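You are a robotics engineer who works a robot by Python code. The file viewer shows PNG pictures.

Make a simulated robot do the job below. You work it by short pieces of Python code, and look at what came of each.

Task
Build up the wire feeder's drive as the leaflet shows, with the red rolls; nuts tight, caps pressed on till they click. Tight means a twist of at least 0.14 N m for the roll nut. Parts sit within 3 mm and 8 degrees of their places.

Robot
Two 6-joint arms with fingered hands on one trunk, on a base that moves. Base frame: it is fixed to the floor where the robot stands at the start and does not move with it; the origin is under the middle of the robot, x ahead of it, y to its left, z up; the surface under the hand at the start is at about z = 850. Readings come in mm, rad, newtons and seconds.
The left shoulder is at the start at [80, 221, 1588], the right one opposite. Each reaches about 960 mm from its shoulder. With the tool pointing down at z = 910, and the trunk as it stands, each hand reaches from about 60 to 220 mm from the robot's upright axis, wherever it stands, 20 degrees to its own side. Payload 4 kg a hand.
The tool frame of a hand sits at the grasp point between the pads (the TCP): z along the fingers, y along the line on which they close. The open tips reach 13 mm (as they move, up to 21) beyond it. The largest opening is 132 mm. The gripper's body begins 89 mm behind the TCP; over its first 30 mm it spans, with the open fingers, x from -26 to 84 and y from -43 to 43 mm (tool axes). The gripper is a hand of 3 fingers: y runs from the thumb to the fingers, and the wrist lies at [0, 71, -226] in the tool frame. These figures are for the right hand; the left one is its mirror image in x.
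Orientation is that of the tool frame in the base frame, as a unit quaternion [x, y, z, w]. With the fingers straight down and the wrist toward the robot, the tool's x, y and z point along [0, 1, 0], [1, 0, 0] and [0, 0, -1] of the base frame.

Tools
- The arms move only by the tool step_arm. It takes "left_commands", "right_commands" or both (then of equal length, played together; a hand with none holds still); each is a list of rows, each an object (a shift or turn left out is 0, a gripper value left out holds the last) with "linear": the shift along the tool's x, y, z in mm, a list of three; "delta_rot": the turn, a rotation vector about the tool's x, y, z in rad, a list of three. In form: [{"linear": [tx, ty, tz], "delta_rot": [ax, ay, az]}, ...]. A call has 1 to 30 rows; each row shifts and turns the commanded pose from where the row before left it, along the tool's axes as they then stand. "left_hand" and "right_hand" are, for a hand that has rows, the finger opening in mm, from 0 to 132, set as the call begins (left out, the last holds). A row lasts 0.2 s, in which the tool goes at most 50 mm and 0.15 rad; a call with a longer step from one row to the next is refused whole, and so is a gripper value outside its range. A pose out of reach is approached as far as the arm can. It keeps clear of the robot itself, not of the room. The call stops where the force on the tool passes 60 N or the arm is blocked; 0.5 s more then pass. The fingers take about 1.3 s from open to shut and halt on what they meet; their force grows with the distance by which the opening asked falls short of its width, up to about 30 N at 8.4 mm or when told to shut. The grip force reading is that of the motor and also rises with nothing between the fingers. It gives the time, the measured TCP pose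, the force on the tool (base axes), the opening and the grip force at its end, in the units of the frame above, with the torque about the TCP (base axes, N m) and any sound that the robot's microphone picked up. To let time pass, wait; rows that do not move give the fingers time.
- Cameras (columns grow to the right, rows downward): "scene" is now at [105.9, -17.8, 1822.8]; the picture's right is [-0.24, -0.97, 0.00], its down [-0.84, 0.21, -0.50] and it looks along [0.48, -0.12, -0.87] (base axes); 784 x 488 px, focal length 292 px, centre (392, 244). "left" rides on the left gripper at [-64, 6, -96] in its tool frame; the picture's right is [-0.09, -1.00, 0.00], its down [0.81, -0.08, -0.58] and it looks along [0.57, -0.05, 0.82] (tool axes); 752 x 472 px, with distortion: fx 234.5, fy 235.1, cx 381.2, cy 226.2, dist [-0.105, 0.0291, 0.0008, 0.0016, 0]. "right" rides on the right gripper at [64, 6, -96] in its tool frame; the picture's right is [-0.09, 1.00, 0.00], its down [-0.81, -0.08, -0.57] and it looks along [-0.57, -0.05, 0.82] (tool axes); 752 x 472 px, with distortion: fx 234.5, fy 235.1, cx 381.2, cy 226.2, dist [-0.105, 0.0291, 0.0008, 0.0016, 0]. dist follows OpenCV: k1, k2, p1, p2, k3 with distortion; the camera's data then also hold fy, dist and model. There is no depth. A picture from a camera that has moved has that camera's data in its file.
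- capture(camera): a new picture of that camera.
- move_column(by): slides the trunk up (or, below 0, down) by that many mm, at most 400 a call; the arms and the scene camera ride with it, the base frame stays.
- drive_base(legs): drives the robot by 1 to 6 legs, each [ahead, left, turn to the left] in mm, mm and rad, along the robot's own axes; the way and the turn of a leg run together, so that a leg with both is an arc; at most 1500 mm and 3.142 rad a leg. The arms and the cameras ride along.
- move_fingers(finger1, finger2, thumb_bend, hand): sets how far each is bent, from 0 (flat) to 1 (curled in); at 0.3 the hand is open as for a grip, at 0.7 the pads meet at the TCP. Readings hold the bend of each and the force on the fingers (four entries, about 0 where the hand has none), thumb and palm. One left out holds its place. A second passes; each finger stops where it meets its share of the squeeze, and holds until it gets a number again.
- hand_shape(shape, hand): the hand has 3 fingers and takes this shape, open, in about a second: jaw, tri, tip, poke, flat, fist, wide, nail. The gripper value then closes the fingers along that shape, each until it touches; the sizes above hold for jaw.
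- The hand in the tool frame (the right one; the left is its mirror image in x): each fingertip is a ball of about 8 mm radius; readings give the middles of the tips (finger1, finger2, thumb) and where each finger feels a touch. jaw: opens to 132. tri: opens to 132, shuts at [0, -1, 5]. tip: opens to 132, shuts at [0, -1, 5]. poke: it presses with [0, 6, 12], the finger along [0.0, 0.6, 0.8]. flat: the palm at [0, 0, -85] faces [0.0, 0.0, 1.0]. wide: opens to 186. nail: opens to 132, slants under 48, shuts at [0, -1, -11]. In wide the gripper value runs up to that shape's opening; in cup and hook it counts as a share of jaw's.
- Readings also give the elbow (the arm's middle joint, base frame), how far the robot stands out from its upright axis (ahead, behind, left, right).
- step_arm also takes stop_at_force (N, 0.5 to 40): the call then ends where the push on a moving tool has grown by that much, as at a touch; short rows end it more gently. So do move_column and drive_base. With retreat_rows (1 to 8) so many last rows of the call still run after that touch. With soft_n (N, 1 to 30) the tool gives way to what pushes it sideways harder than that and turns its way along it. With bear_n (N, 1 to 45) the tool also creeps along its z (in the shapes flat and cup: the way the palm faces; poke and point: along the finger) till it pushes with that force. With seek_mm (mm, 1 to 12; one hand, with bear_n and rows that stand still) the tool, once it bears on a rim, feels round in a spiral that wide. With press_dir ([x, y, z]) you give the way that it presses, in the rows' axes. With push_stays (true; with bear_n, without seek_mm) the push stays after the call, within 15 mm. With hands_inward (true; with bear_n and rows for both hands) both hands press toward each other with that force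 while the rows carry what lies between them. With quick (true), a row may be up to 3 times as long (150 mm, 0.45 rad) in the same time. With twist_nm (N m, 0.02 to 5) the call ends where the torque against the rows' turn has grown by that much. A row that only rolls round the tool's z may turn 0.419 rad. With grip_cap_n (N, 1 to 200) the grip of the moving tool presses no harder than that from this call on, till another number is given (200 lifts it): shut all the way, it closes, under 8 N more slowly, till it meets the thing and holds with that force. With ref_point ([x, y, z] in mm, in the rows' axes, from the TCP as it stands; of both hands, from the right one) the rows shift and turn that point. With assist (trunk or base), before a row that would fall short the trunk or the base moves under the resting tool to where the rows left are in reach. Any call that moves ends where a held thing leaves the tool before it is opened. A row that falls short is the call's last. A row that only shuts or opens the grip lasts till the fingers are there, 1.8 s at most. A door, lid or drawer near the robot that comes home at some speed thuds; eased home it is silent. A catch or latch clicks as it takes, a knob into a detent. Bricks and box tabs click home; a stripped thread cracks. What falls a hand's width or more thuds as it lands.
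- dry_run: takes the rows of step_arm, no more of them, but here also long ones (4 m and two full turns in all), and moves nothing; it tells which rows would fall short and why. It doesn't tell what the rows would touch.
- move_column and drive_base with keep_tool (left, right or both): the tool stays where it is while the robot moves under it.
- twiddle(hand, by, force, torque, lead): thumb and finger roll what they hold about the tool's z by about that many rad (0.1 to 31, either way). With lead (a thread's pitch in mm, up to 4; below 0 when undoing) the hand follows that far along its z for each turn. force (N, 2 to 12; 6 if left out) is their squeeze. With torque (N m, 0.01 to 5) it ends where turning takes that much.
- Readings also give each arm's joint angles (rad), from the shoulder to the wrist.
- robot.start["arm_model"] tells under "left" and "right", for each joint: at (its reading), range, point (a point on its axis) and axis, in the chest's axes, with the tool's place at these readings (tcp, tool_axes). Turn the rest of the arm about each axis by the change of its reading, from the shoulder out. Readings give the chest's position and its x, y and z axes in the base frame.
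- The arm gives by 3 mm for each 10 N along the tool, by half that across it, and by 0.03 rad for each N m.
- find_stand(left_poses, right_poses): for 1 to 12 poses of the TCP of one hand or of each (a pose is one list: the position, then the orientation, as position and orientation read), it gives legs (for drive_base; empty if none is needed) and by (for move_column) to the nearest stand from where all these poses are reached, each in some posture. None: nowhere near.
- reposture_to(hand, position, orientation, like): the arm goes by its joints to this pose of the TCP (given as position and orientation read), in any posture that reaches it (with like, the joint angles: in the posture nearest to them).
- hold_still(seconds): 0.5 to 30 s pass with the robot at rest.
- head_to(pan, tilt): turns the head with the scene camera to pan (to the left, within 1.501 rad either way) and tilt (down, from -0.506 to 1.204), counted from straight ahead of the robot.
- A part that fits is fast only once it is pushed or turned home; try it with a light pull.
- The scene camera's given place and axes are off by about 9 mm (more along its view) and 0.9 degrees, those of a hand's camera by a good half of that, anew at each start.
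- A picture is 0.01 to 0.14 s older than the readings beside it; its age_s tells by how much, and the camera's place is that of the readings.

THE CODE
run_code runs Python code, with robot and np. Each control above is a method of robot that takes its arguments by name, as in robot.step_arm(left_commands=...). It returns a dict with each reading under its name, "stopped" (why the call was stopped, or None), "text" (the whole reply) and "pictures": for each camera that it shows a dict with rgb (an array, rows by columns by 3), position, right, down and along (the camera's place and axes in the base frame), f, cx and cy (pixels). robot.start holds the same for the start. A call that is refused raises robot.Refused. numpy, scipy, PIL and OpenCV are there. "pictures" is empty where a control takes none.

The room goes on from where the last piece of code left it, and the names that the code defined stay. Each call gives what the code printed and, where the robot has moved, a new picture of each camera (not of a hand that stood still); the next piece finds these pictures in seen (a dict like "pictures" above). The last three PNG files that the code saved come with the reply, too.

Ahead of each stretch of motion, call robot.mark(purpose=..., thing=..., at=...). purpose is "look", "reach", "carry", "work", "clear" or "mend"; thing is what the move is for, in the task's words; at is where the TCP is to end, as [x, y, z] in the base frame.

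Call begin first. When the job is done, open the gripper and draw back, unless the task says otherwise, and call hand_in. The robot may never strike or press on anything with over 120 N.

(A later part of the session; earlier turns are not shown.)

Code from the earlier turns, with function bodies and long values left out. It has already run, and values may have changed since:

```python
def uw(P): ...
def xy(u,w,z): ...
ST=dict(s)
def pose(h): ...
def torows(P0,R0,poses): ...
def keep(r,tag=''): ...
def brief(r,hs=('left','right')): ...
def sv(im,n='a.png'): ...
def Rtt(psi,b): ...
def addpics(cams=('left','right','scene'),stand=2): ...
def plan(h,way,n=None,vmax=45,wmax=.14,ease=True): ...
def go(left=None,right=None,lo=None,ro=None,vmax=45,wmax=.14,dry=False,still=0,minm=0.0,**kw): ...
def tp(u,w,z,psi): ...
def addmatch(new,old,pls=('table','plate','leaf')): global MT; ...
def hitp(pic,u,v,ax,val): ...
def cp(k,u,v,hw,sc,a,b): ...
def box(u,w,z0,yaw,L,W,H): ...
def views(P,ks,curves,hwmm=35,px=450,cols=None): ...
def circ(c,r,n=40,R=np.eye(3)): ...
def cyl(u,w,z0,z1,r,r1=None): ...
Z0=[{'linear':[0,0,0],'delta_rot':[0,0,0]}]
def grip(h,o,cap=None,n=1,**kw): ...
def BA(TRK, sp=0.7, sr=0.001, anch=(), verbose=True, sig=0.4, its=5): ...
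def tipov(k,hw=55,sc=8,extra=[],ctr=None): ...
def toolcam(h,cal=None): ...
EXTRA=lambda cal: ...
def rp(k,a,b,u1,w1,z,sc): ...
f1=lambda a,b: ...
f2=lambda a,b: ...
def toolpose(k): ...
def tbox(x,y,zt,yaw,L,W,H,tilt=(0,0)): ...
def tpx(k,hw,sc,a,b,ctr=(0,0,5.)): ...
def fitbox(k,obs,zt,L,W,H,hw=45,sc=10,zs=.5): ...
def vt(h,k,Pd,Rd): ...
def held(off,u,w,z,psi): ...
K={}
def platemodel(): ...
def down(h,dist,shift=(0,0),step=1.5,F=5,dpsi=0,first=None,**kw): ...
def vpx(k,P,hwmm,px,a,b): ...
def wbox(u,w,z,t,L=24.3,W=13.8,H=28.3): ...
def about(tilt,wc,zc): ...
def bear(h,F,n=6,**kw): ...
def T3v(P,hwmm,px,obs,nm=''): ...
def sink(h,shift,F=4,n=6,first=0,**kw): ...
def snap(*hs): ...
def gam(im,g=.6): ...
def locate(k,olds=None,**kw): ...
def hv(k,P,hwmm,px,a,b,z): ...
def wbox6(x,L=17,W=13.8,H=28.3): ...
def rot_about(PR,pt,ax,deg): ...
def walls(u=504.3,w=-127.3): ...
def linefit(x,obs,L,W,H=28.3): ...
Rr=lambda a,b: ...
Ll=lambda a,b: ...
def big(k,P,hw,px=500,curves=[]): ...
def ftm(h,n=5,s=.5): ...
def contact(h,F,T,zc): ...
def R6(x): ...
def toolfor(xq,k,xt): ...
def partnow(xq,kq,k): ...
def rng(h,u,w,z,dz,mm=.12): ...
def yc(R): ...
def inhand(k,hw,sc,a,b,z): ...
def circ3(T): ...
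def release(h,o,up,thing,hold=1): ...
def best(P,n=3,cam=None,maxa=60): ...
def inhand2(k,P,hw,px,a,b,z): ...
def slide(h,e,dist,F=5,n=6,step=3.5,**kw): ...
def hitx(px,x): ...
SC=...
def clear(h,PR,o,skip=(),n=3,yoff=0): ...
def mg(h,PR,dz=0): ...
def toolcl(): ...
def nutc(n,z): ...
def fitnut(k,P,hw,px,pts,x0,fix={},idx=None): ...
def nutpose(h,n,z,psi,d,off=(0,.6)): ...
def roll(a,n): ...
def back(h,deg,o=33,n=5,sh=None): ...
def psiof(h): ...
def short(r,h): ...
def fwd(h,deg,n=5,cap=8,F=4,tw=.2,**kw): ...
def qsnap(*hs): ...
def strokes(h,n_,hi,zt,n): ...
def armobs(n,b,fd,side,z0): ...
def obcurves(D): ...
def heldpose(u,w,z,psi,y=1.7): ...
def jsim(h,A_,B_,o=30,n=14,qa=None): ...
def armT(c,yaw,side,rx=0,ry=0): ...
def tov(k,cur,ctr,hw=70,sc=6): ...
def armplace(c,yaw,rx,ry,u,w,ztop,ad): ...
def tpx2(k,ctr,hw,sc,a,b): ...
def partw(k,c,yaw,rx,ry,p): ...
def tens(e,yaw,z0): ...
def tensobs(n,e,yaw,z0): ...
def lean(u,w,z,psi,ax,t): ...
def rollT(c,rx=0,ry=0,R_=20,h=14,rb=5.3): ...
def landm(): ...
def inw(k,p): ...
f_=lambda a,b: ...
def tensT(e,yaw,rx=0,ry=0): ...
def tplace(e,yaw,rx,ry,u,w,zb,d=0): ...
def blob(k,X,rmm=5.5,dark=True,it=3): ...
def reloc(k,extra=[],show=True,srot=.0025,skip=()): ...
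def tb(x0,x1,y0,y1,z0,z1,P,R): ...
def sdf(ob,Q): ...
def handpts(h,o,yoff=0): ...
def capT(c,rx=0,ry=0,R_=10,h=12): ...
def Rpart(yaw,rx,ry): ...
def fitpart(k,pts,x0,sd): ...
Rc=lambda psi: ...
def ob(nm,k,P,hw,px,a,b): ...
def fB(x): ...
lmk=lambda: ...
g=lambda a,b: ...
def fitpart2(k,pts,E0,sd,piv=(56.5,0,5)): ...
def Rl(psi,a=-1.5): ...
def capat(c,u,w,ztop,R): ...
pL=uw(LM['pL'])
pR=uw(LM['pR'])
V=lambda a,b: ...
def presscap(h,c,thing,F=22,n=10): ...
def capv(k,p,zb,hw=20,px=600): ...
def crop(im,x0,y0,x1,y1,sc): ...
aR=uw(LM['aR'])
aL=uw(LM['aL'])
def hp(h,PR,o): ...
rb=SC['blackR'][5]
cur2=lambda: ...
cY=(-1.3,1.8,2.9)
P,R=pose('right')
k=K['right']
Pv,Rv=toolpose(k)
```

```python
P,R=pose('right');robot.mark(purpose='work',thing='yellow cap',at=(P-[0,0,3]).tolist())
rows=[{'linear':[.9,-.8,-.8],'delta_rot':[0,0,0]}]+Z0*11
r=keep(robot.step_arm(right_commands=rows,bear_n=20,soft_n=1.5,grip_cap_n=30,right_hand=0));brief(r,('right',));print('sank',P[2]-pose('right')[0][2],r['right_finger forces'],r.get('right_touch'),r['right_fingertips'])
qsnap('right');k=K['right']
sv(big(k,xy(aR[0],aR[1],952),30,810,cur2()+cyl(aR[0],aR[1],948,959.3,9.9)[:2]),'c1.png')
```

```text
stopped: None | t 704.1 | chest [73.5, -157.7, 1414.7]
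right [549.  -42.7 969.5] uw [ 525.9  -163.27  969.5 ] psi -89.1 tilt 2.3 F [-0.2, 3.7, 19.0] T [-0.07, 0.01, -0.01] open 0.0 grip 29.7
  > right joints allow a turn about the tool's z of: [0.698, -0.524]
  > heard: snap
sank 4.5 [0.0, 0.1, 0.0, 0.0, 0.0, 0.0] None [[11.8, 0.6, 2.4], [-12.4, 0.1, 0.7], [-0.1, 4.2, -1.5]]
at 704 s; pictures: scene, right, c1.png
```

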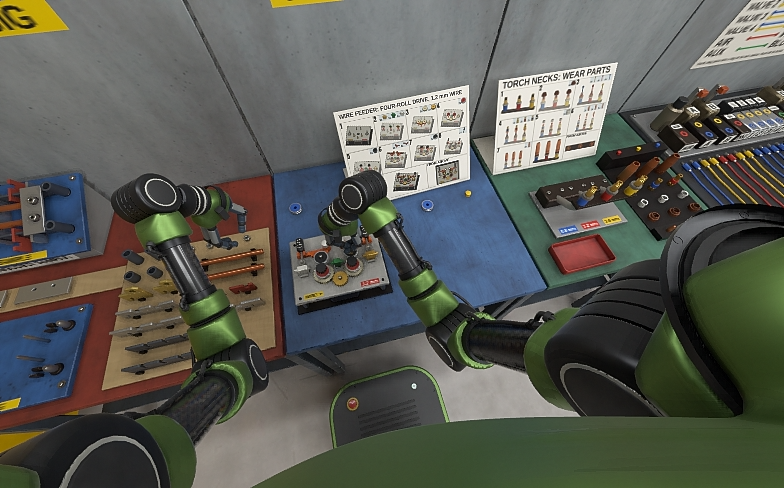

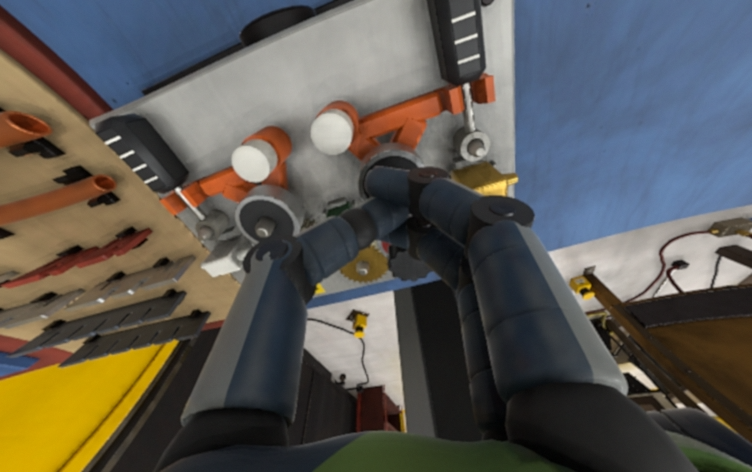

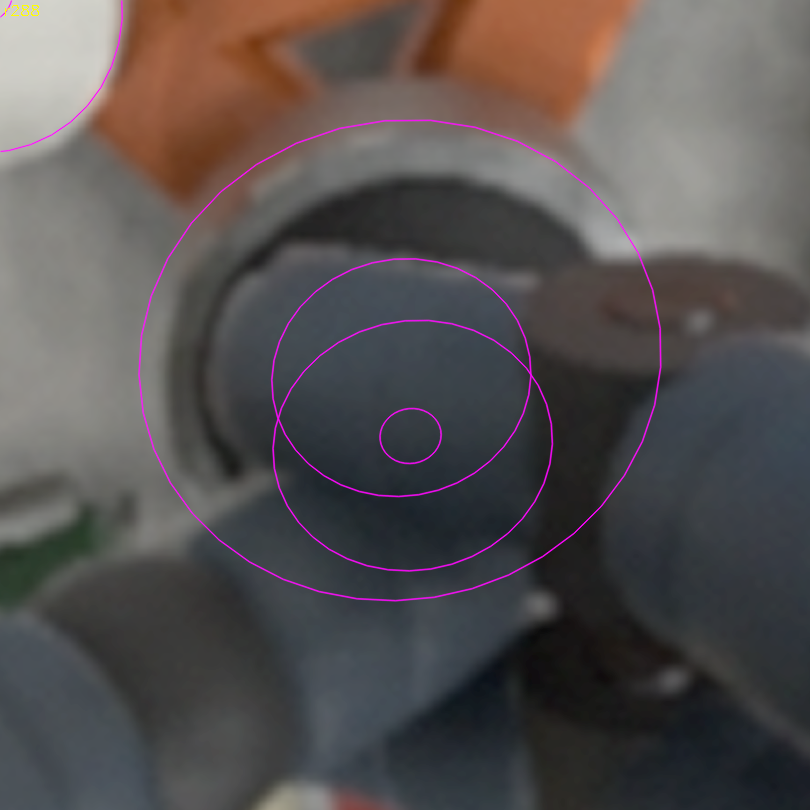

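```python
print(SC['yelA'],SC['blueR'],SC['leaflet'])
SC['yR']=('c',aR[0],aR[1],947.5,959.5,9.9)
for psi in (230,240,250,258):
    PRh=(xy(692.5,-602,886),Rl(psi));PRd=(xy(692.5,-602,865),Rl(psi))
    print(psi,mg('right',PRh),mg('right',PRd),clear('right',PRd,34,skip=('yelA',),n=2))
W2=[(xy(545,-250,1005),Rl(255)),(xy(670,-550,925),Rl(246)),(xy(692.5,-601,886),Rl(245))]
go(right=W2,dry=True)
ps_,_=plan('right',W2,None,45,.14);print([clear('right',p_,34,n=1) for p_ in ps_])
```

```text
('c', 692.5, -602, 851.5, 863.5, 10) ('c', 680, -448, 851.5, 866, 20) ('l',)
230 0.56 0.61 [(34.4, 'card'), (37.4, 'leaflet')]
240 0.47 0.53 [(38.7, 'card'), (41.4, 'leaflet')]
250 0.4 0.46 [(38.5, 'card'), (41.5, 'leaflet')]
258 0.34 0.41 [(35.4, 'card'), (38.4, 'leaflet')]
right n 13 margins [0.3  0.23 0.18 0.18 0.18 0.18 0.19 0.21 0.23 0.26 0.33 0.39 0.43] q7 1.55
every row is in reach
right fingertips at the last pose, as now bent (base frame): [[818.0, -440.0, 876.0], [795.0, -434.0, 877.0], [805.0, -440.0, 880.0]]
[[(6.1, 'yR')], [(31.7, 'yR')], [(46.7, 'tRh')], [(55.2, 'tRh')], [(76.7, 'plate')], [(100.8, 'plate')], [(93.2, 'blueR')], [(76.4, 'blueR')], [(63.4, 'blueR')], [(64.3, 'blueR')], [(38.4, 'yelA')], [(19.8, 'yelA')], [(15.8, 'yelA')]]
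at 704 s; pictures: scene
```

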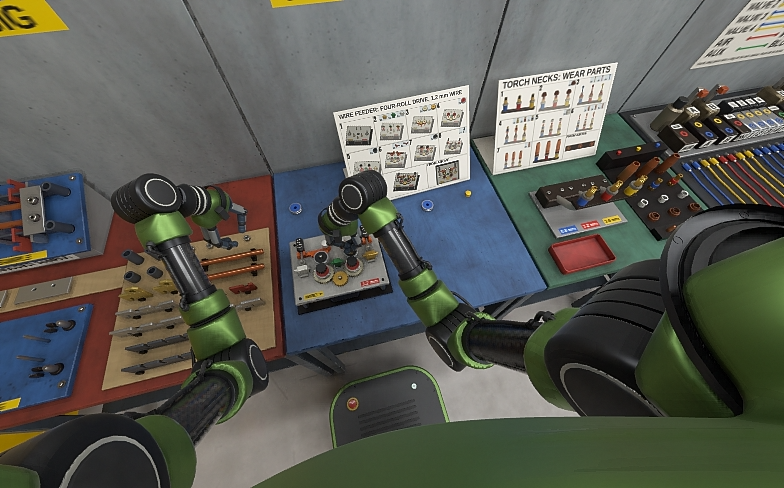

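```python
P,R=pose('right');robot.mark(purpose='clear',thing='yellow cap',at=(P+[0,0,24]).tolist())
r=keep(robot.step_arm(right_commands=torows(P,R,[(P+[0,0,z],R) for z in (8,18,32)])));brief(r,('right',))
if 'heard' not in r['text']:
    qsnap('right');kA=K['right']
    robot.mark(purpose='reach',thing='yellow cap',at=W2[-1][0].tolist())
    r=go(right=W2,ro=34,still=1)
    snap('right');k=K['right']
    sv(big(k,xy(692.5,-602,858),25,700,cyl(692.5,-602,851.5,862.8,9.9)[:2]),'c1.png')
    sv(big(kA,xy(aR[0],aR[1],952),30,700,cyl(aR[0],aR[1],948,959.3,9.9)[:2]),'c2.png')
```

```text
stopped: None | t 705.2 | chest [75.6, -156.4, 1413.7]
right [547.9 -44.8 992.4] uw [ 524.36 -165.07  992.4 ] psi -89.1 tilt 2.3 F [0.2, -0.6, 0.1] T [0.02, 0.02, 0.0] open 0.0 grip 29.8
  > right joints allow a turn about the tool's z of: [0.698, -0.524]
stopped: None | t 708.8 | chest [76.4, -158.0, 1414.7]
right [ 808.3 -433.3  886.7] uw [ 692.22 -601.61  886.7 ] psi -102.2 tilt 2.1 F [0.1, 0.4, -0.3] T [0.01, 0.01, 0.01] open 35.1 grip 0.0
  > right joints allow a turn about the tool's z of: [1.222, -0.698]
r290 n 8 med 0.03 corr [-0.45 -0.24 -0.32] sd [0.59 0.75 0.7 ] | tool [ 691.12 -601.46  887.64] psi 245.0 z-axis [-0.92 -1.76]
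at 709 s; pictures: scene, right, c1.png, c2.png
```

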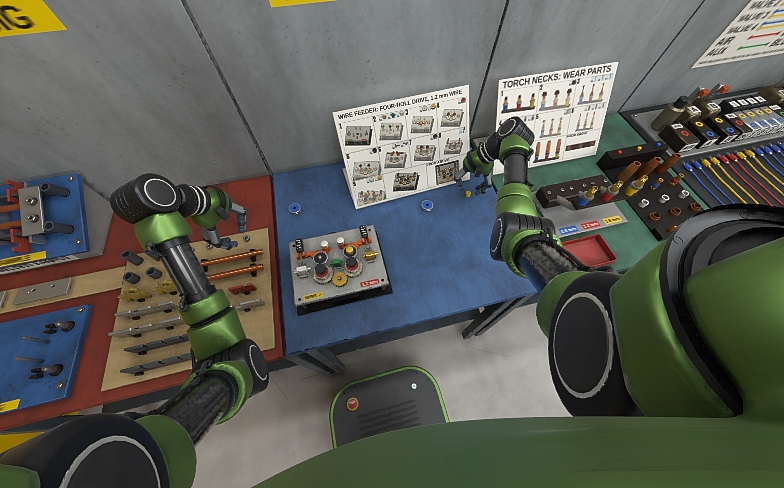

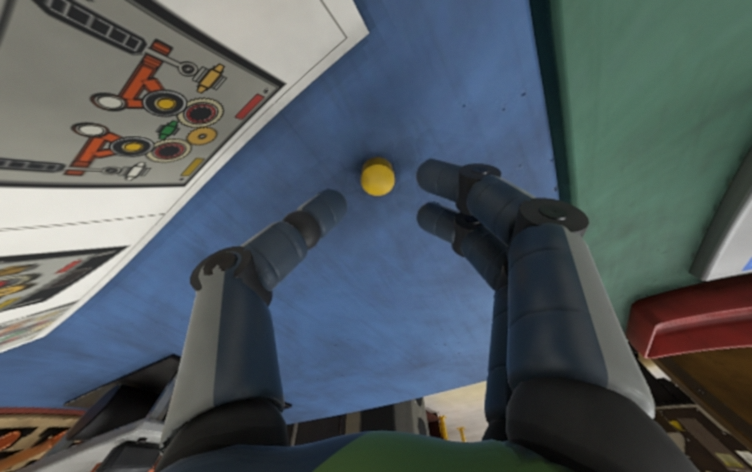

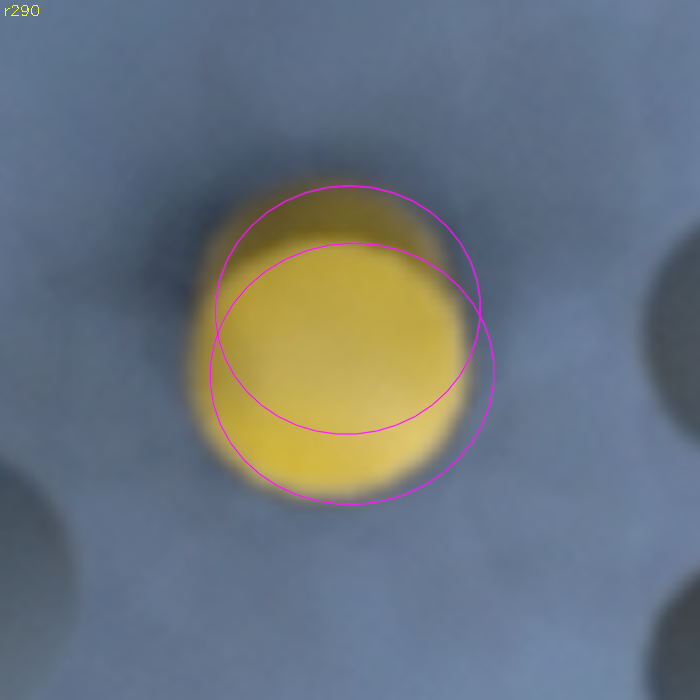

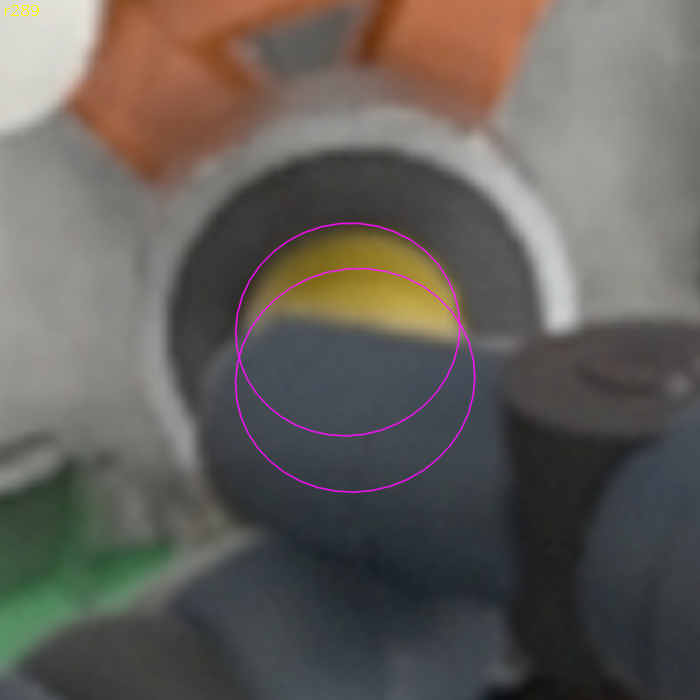

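```python
k=K['right'];c_=hv(k,xy(692.5,-602,858),25,700,328,366,862.8);print(c_)
Pv,Rv=toolpose(k)
Pd=xy(c_[0],c_[1],862.8)-Rv@np.array([0,2,2.5]);e=uw(Pd)-uw(Pv);print(e)
P,R=pose('right');robot.mark(purpose='reach',thing='yellow cap',at=(P+xy(e[0],e[1],e[2])).tolist())
r=down('right',25,shift=(e[0],e[1]),first=16,F=1.5,step=1.5)
qsnap('right');k=K['right']
sv(tov(k,capT((0,2,2.5),1.5,0,9.9,11.3),[0,0,5],60,7),'c1.png')
```

```text
[ 694.17 -601.06  862.8 ]
[  3.94   2.29 -22.41]
stopped: stopped in row 7 (right hand): the force on the tool changed by as much as was asked; the commanded pose now lies on the row's line, as far along as the tool got | t 711.2 | chest [76.1, -157.8, 1414.7]
right [ 810.6 -430.1  866. ] uw [ 695.17 -599.    866.  ] psi -102.1 tilt 1.9 F [-0.3, 0.4, 2.6] T [0.04, -0.02, 0.05] open 33.7 grip 0.0
  > right joints allow a turn about the tool's z of: [1.222, -0.524]
  > stopped in row 7 (right hand): the force on the tool changed by as much as was asked; the commanded pose now lies on the row's line, as far along as the tool got
  sank 20.700000000000045 tips [[12.5, 24.7, 5.4], [-11.5, 24.8, 5.4], [0.3, -26.0, 4.5]] ff [0.1, 0.0, 0.0, 0.0, 1.8, 0.0]
at 711 s; pictures: scene, right, c1.png
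```

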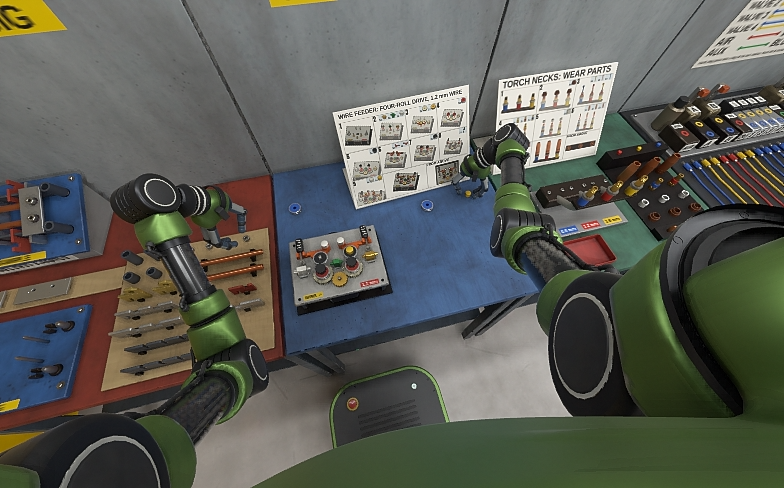

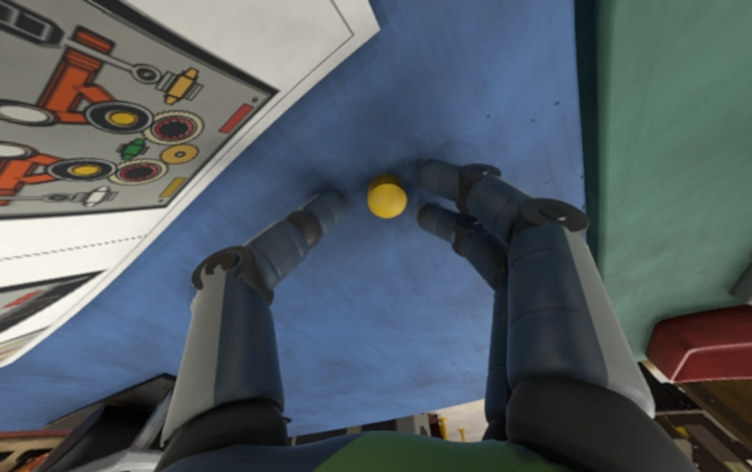

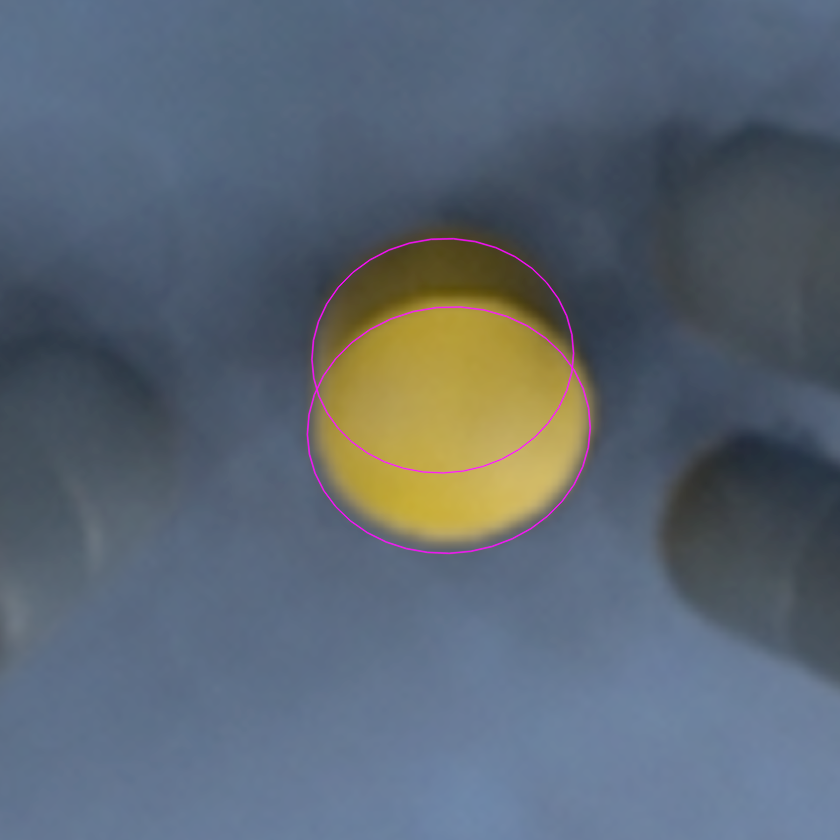

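```python
r=grip('right',0,cap=14)
qsnap('right');k=K['right']
sv(tov(k,capT((0,2,2.7),1.5,0,9.9,11.3),[0,0,5],45,9),'c1.png')
```

```text
stopped: None | t 712.6 | chest [76.4, -158.0, 1414.6]
right [ 811.4 -432.   865.6] uw [ 695.53 -601.03  865.6 ] psi -102.2 tilt 2.1 F [-0.2, -0.1, 0.8] T [-0.01, -0.01, 0.01] open 9.2 grip 9.5
  > right joints allow a turn about the tool's z of: [1.222, -0.524]
  tips [[11.9, 15.1, 4.7], [-12.2, 14.3, 5.4], [-0.1, -12.9, 3.5]] ff [2.5, 1.7, 0.1, 0.0, 3.9, 0.0] [('right_touch', [[7.1, 10.7, 5.2], [-6.5, 10.0, 4.8], [-0.1, -5.5, 5.5]])]
at 713 s; pictures: scene, right, c1.png
```

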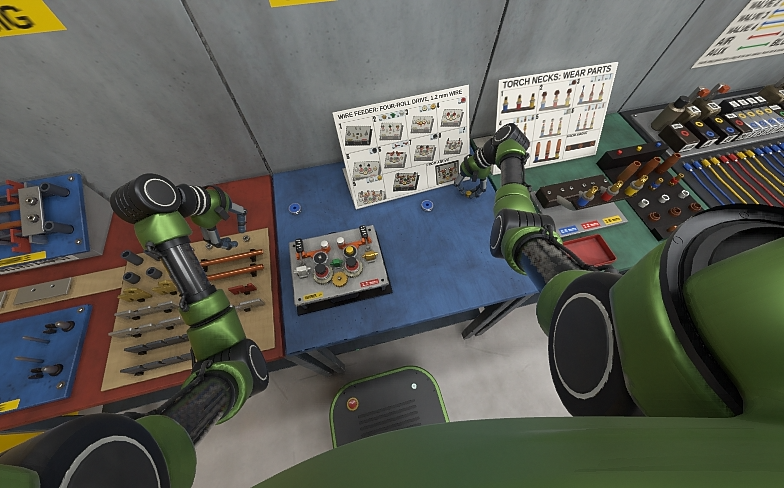

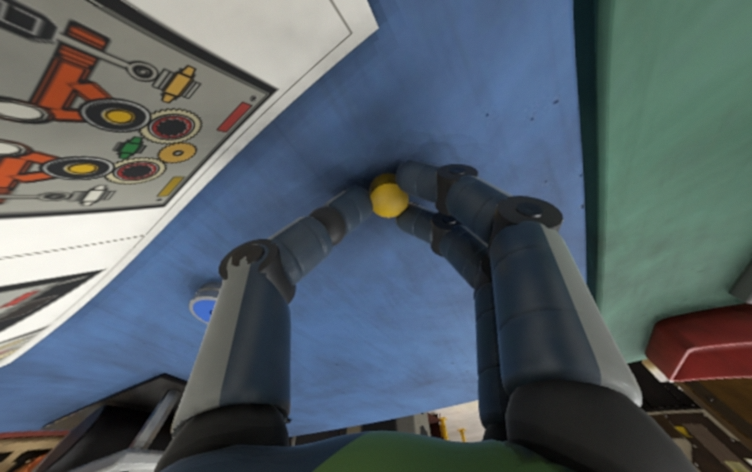

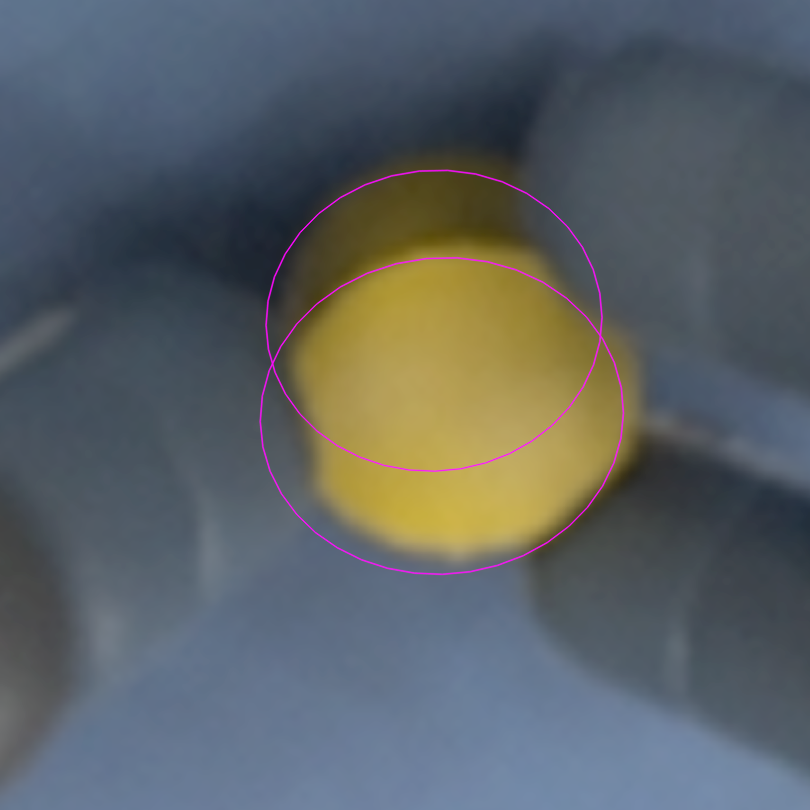

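```python
cY=(.8,3.0,2.8)
H=capat(cY,aL[0],aL[1],972.8,Rc(256))
W3=[(xy(660,-530,950),Rl(247)),(xy(560,-290,1005),Rc(252)),(H[0]+xy(5,-30,22),H[1]),H]
print(clear('right',(H[0]-[0,0,13],H[1]),17),clear('right',(H[0]-[0,0,13],H[1]),26))
P,R=pose('right');robot.mark(purpose='carry',thing='yellow cap',at=H[0].tolist())
r=keep(robot.step_arm(right_commands=torows(P,R,[(P+[0,0,z],R) for z in (0,4,12,26)])));brief(r,('right',));print(r['right_finger forces'],r.get('right_touch'))
qsnap('right');k=K['right'];sv(tov(k,capT(cY,2,0,9.9,11.3),[0,0,5],45,9),'c1.png')
ps_,_=plan('right',W3,None,40,.14);print([clear('right',p_,17,n=1) for p_ in ps_]);go(right=W3,vmax=40,dry=True)
```

```text
[(2.6, 'blackL'), (3.9, 'Lax'), (5.1, 'nutL')] [(2.9, 'blackL'), (5.9, 'nutL'), (5.9, 'sockMt')]
stopped: None | t 714.0 | chest [76.2, -158.0, 1414.6]
right [ 809.9 -433.   891.6] uw [ 693.84 -601.67  891.6 ] psi -102.2 tilt 1.8 F [-0.2, -0.6, 0.5] T [0.0, 0.01, 0.02] open 8.8 grip 9.6
  > right joints allow a turn about the tool's z of: [1.222, -0.698]
[6.5, 4.8, 0.0, 0.0, 10.0, 0.0] [[8.0, 10.2, 5.1], [-6.3, 9.9, 4.6], [0.5, -5.6, 3.9]]
[[(27.9, 'yelA')], [(54.3, 'yelA')], [(85.5, 'blueR')], [(83.0, 'blueR')], [(91.5, 'blueR')], [(104.2, 'blueR')], [(122.2, 'plate')], [(99.0, 'plate')], [(78.2, 'tRh')], [(56.7, 'tRh')], [(46.8, 'tRh')], [(33.9, 'yR')], [(27.6, 'nutR')], [(31.2, 'Lax')], [(14.2, 'nutL')], [(5.2, 'nutL')]]
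right n 16 margins [0.36 0.28 0.21 0.19 0.17 0.16 0.15 0.15 0.15 0.17 0.21 0.25 0.29 0.33 0.39 0.43] q7 2.49
every row is in reach
right fingertips at the last pose, as now bent (base frame): [[544.0, 21.0, 971.0], [521.0, 22.0, 971.0], [533.0, 47.0, 971.0]]
at 714 s; pictures: scene, right, c1.png
```

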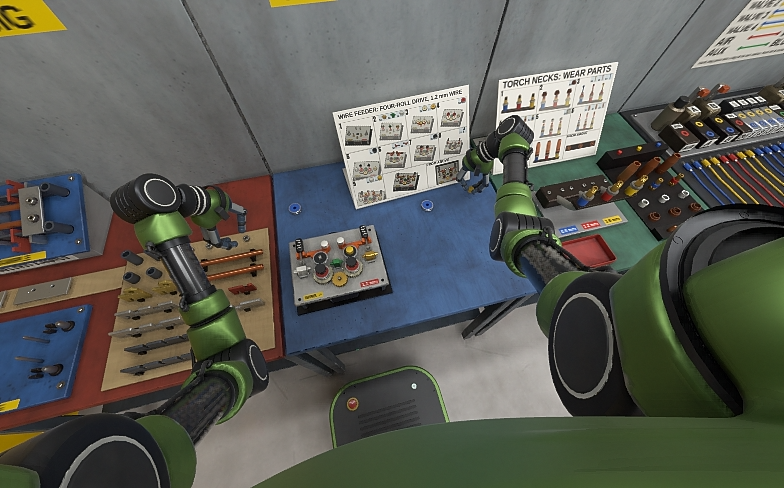

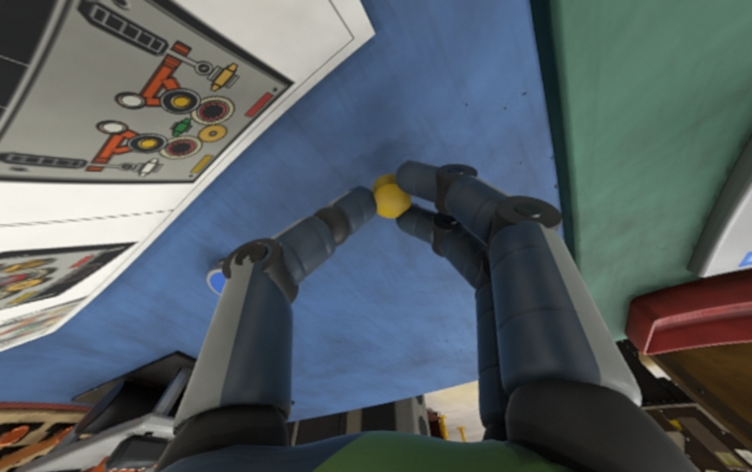

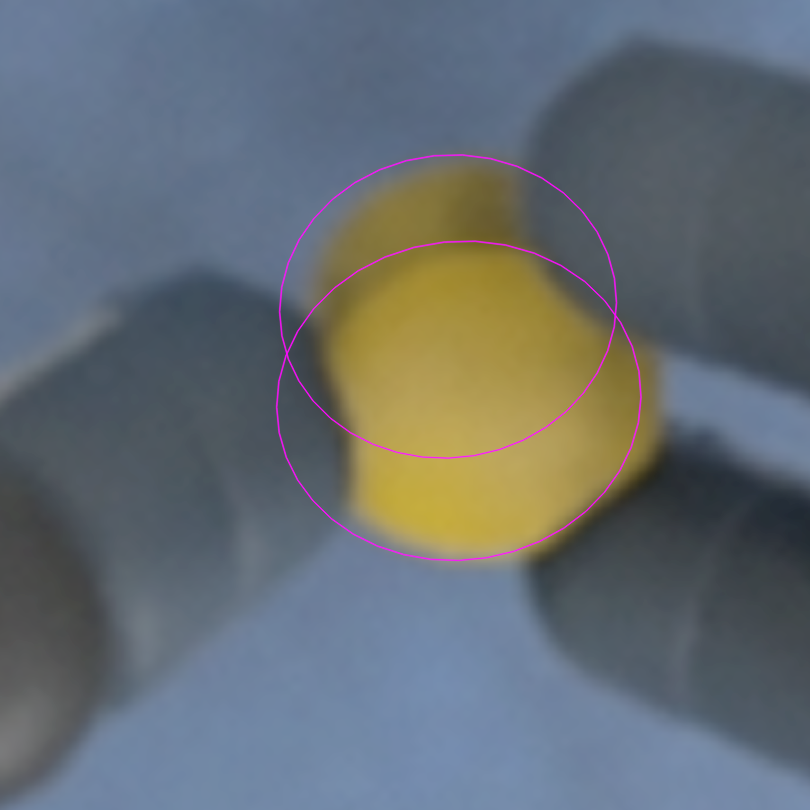

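```python
cY=(.5,4.3,2.7)
H=capat(cY,aL[0],aL[1]-1,972.8,Rc(262))
W3=[(xy(660,-530,950),Rl(247)),(xy(560,-290,1005),Rc(254)),(H[0]+xy(5,-30,22),H[1]),H]
print(clear('right',H,17),clear('right',(H[0]-[0,0,13],H[1]),17),clear('right',(H[0]-[0,0,13],H[1]),22))
robot.mark(purpose='carry',thing='yellow cap',at=H[0].tolist())
r=go(right=W3,vmax=40,still=1);print(r['right_finger forces'],r.get('right_touch'))
snap('right');k=K['right']
sv(big(k,xy(535,-115,950),75,1100,cur2()+cyl(aR[0],aR[1],948,959.3,9.9)[:2]),'c1.png')
sv(tov(k,capT(cY,2.5,0,9.9,11.3),[0,0,5],45,9),'c2.png');print(inw(k,(.5,3.9,14)),aL)
```

```text
[(7.0, 'nutL'), (10.5, 'Lax'), (15.4, 'blackL')] [(2.4, 'blackL'), (4.0, 'Lax'), (6.4, 'redL')] [(2.4, 'blackL'), (5.8, 'Lax'), (6.3, 'sockMt')]
stopped: None | t 718.5 | chest [76.0, -155.9, 1413.9]
right [534.   33.4 973.7] uw [528.13 -85.74 973.7 ] psi -85.6 tilt 2.5 F [0.5, -0.1, 0.5] T [0.0, 0.02, -0.02] open 8.0 grip 10.2
  > right joints allow a turn about the tool's z of: [0.524, -0.698]
[7.4, 5.5, 0.0, 0.1, 10.3, 0.1] [[8.0, 10.8, 4.8], [-7.2, 10.6, 5.6], [-0.4, -4.8, 3.7]]
r294 n 127 med 0.17 corr [-0.36 -0.23 -0.47] sd [0.18 0.2  0.28] | tool [527.92 -83.45 974.46] psi 261.6 z-axis [-0.37 -2.49]
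[527.76 -87.98 960.65] [524.55 -88.45 957.33]
at 718 s; pictures: scene, right, c1.png, c2.png
```

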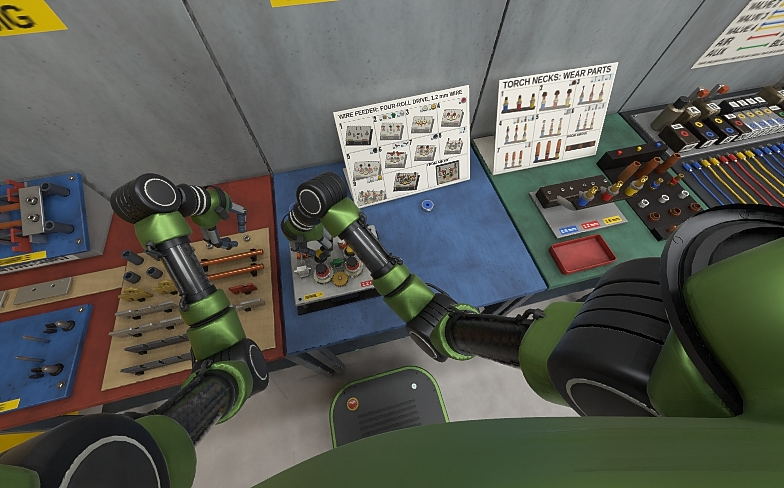

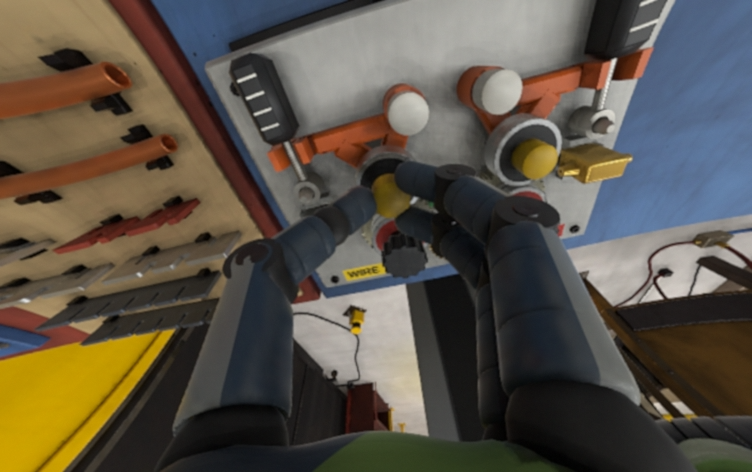

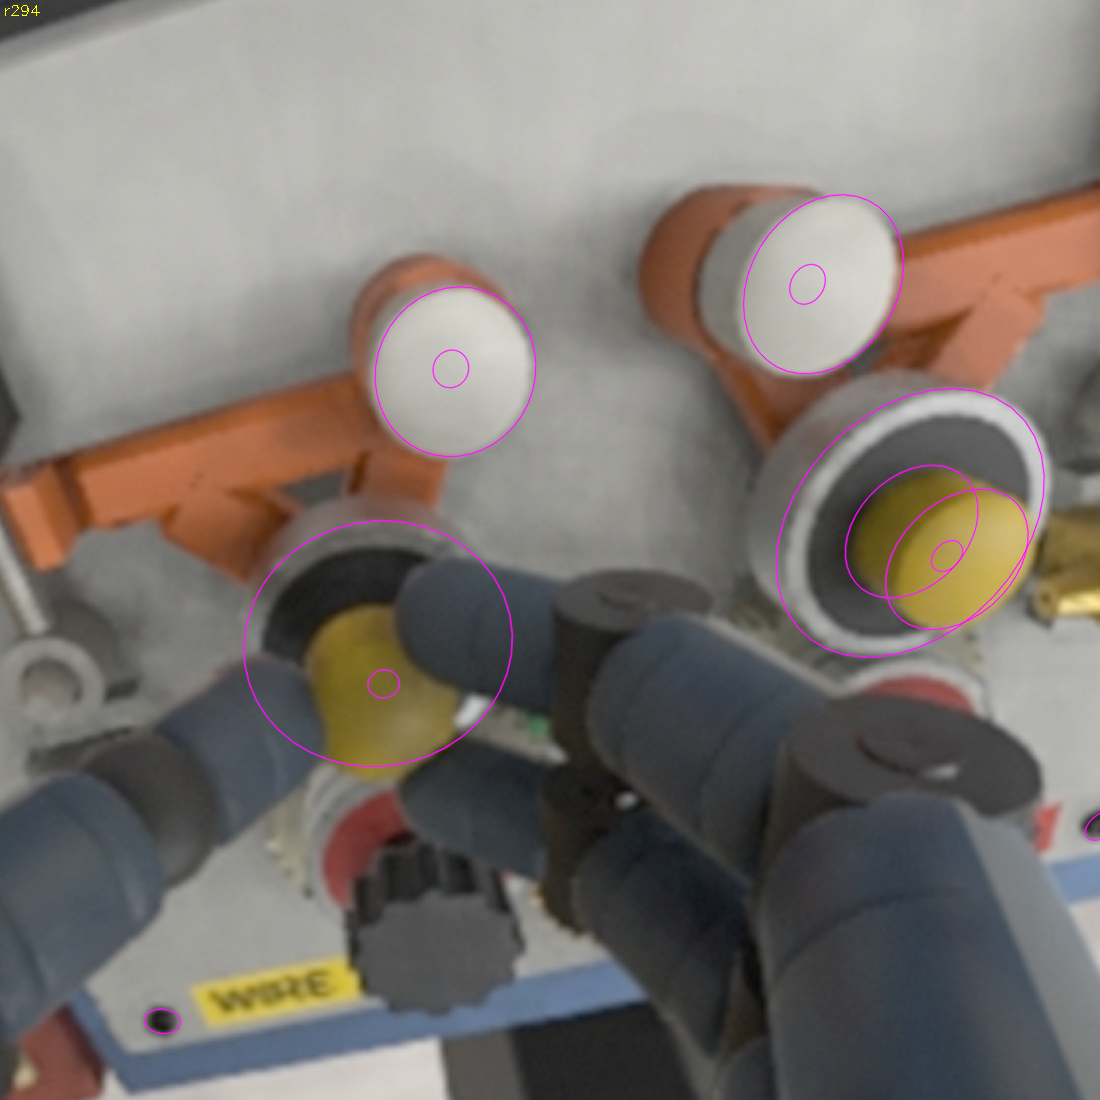

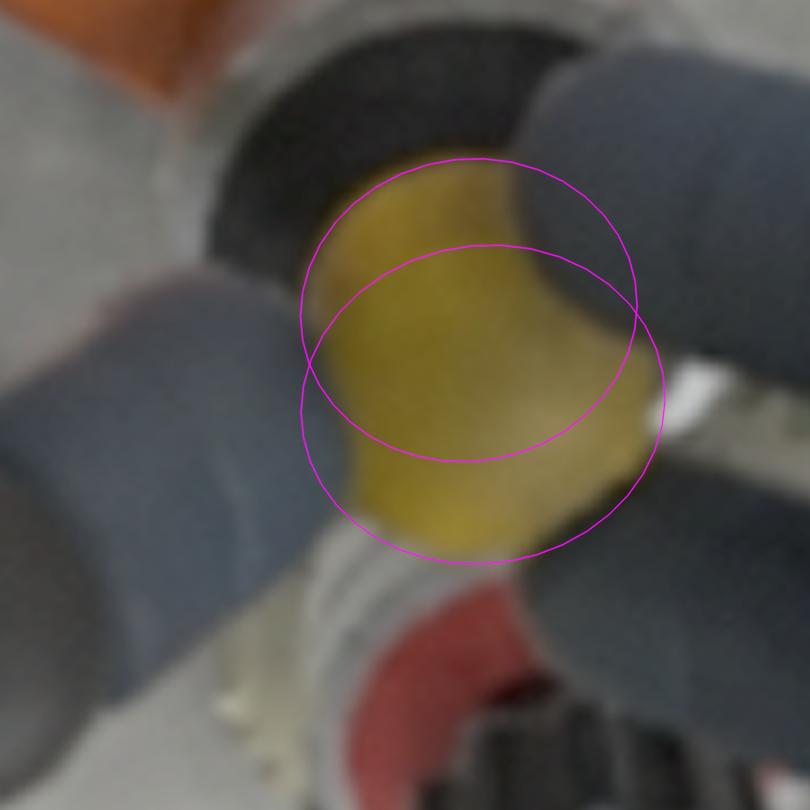

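```python
cY=(.8,4.1,2.7);cb=(.8,3.7,14)
e=aL[:2]-inw(K['right'],cb)[:2];print(e)
P,R=pose('right');robot.mark(purpose='carry',thing='yellow cap',at=(P+xy(e[0],e[1],-12)).tolist())
r=keep(robot.step_arm(right_commands=torows(P,R,[(P+xy(e[0],e[1],-.5),R)])));brief(r,('right',))
qsnap('right');k=K['right'];q=inw(k,cb);e=aL[:2]-q[:2];print(q,e)
if np.linalg.norm(e)<2:
    r=slide('right',e,4.5,F=3.5,n=6,step=1.5)
    qsnap('right');k=K['right'];print(inw(k,cb),aL,ST['right_touch'])
sv(np.hstack([big(k,xy(aL[0],aL[1],950),45,810,cur2()),tov(k,capT(cY,2.5,0,9.9,11.3),[0,0,5],45,9)]),'c1.png')
```

```text
[-3.54 -0.62]
stopped: None | t 719.2 | chest [75.8, -155.9, 1413.9]
right [529.8  33.2 973.3] uw [523.99 -85.   973.3 ] psi -85.6 tilt 2.5 F [0.1, 0.5, -0.8] T [-0.01, -0.01, 0.01] open 8.0 grip 10.2
  > right joints allow a turn about the tool's z of: [0.524, -0.698]
[524.43 -88.39 959.83] [ 0.12 -0.06]
stopped: None | t 721.6 | chest [75.6, -156.0, 1413.8]
right [530.8  35.  961.4] uw [525.36 -83.47 961.4 ] psi -85.6 tilt 2.5 F [-1.1, 0.6, 4.4] T [-0.02, -0.02, 0.03] open 9.5 grip 13.4
  > right joints allow a turn about the tool's z of: [0.524, -0.698]
  sank 11.899999999999977 ff [10.3, 8.7, 0.0, 0.1, 14.8, 0.0]
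[523.93 -87.91 949.04] [524.55 -88.45 957.33] [[8.2, 10.6, 4.9], [-7.0, 9.0, 4.4], [0.1, -4.6, 4.3]]
at 722 s; pictures: scene, right, c1.png
```

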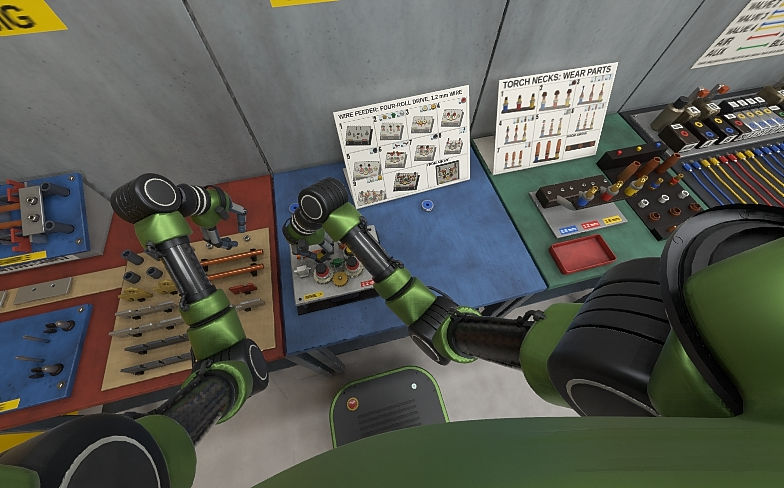

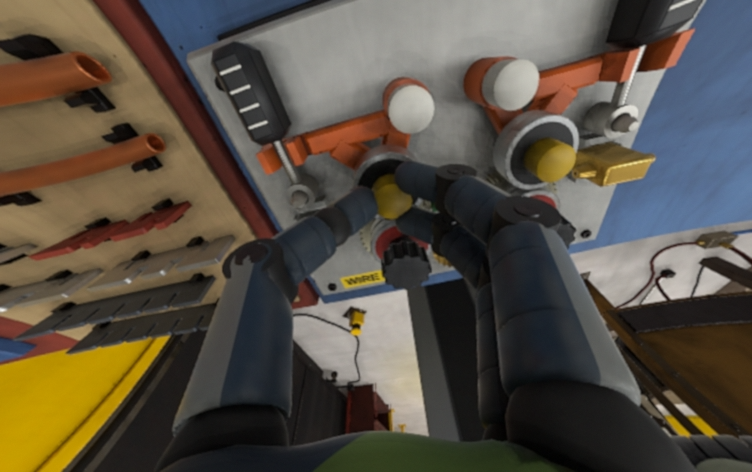

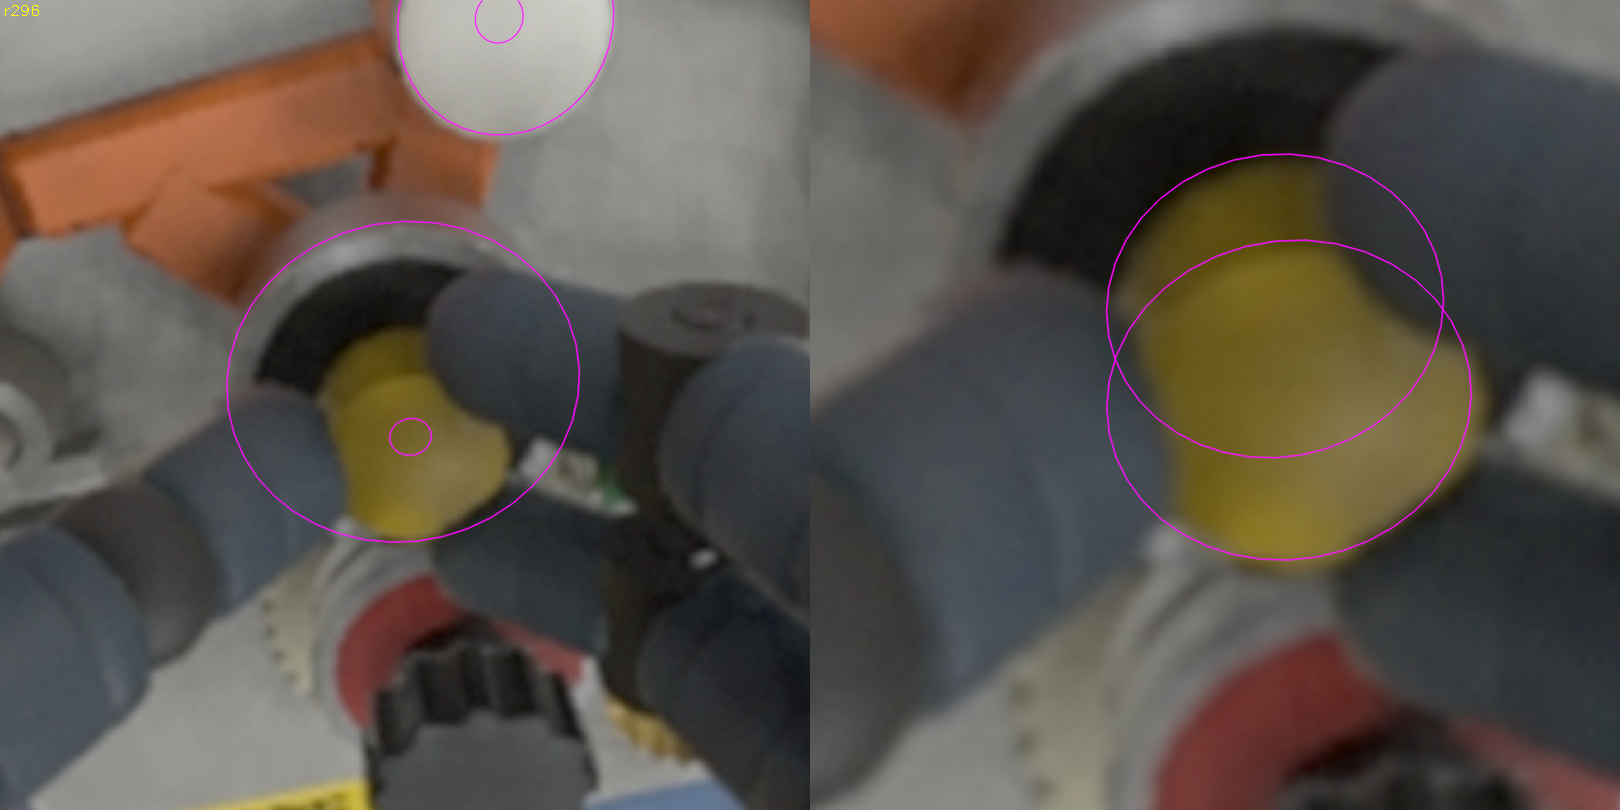

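```python
r=presscap('right',(1.2,3.5,2.0),'yellow cap')
qsnap('right');k=K['right']
sv(big(k,xy(aL[0],aL[1],952),30,810,cur2()+cyl(aL[0],aL[1],948,959.3,9.9)[:2]),'c1.png')
Pv,Rv=toolpose(k);ct=Rv.T@(xy(aL[0],aL[1],960.5)-Pv);print('cap top in tool',ct,ST['right_fingertips'])
```

```text
stopped: None | t 724.1 | chest [75.9, -155.8, 1413.9]
right [532.6  34.7 974.1] uw [527.05 -84.16 974.1 ] psi -85.6 tilt 2.5 F [0.3, -1.0, -0.5] T [0.03, -0.02, 0.0] open 19.7 grip 0.1
  > right joints allow a turn about the tool's z of: [0.524, -0.698]
  > heard: snap
  rose 12.700000000000045 [0.0, 0.0, 0.0, 0.0, 0.0, 0.0]
cap top in tool [-0.54  4.62 15.26] [[12.1, 18.0, 5.1], [-11.8, 16.3, 5.4], [0.8, -19.2, 4.3]]
at 724 s; pictures: scene, right, c1.png
```

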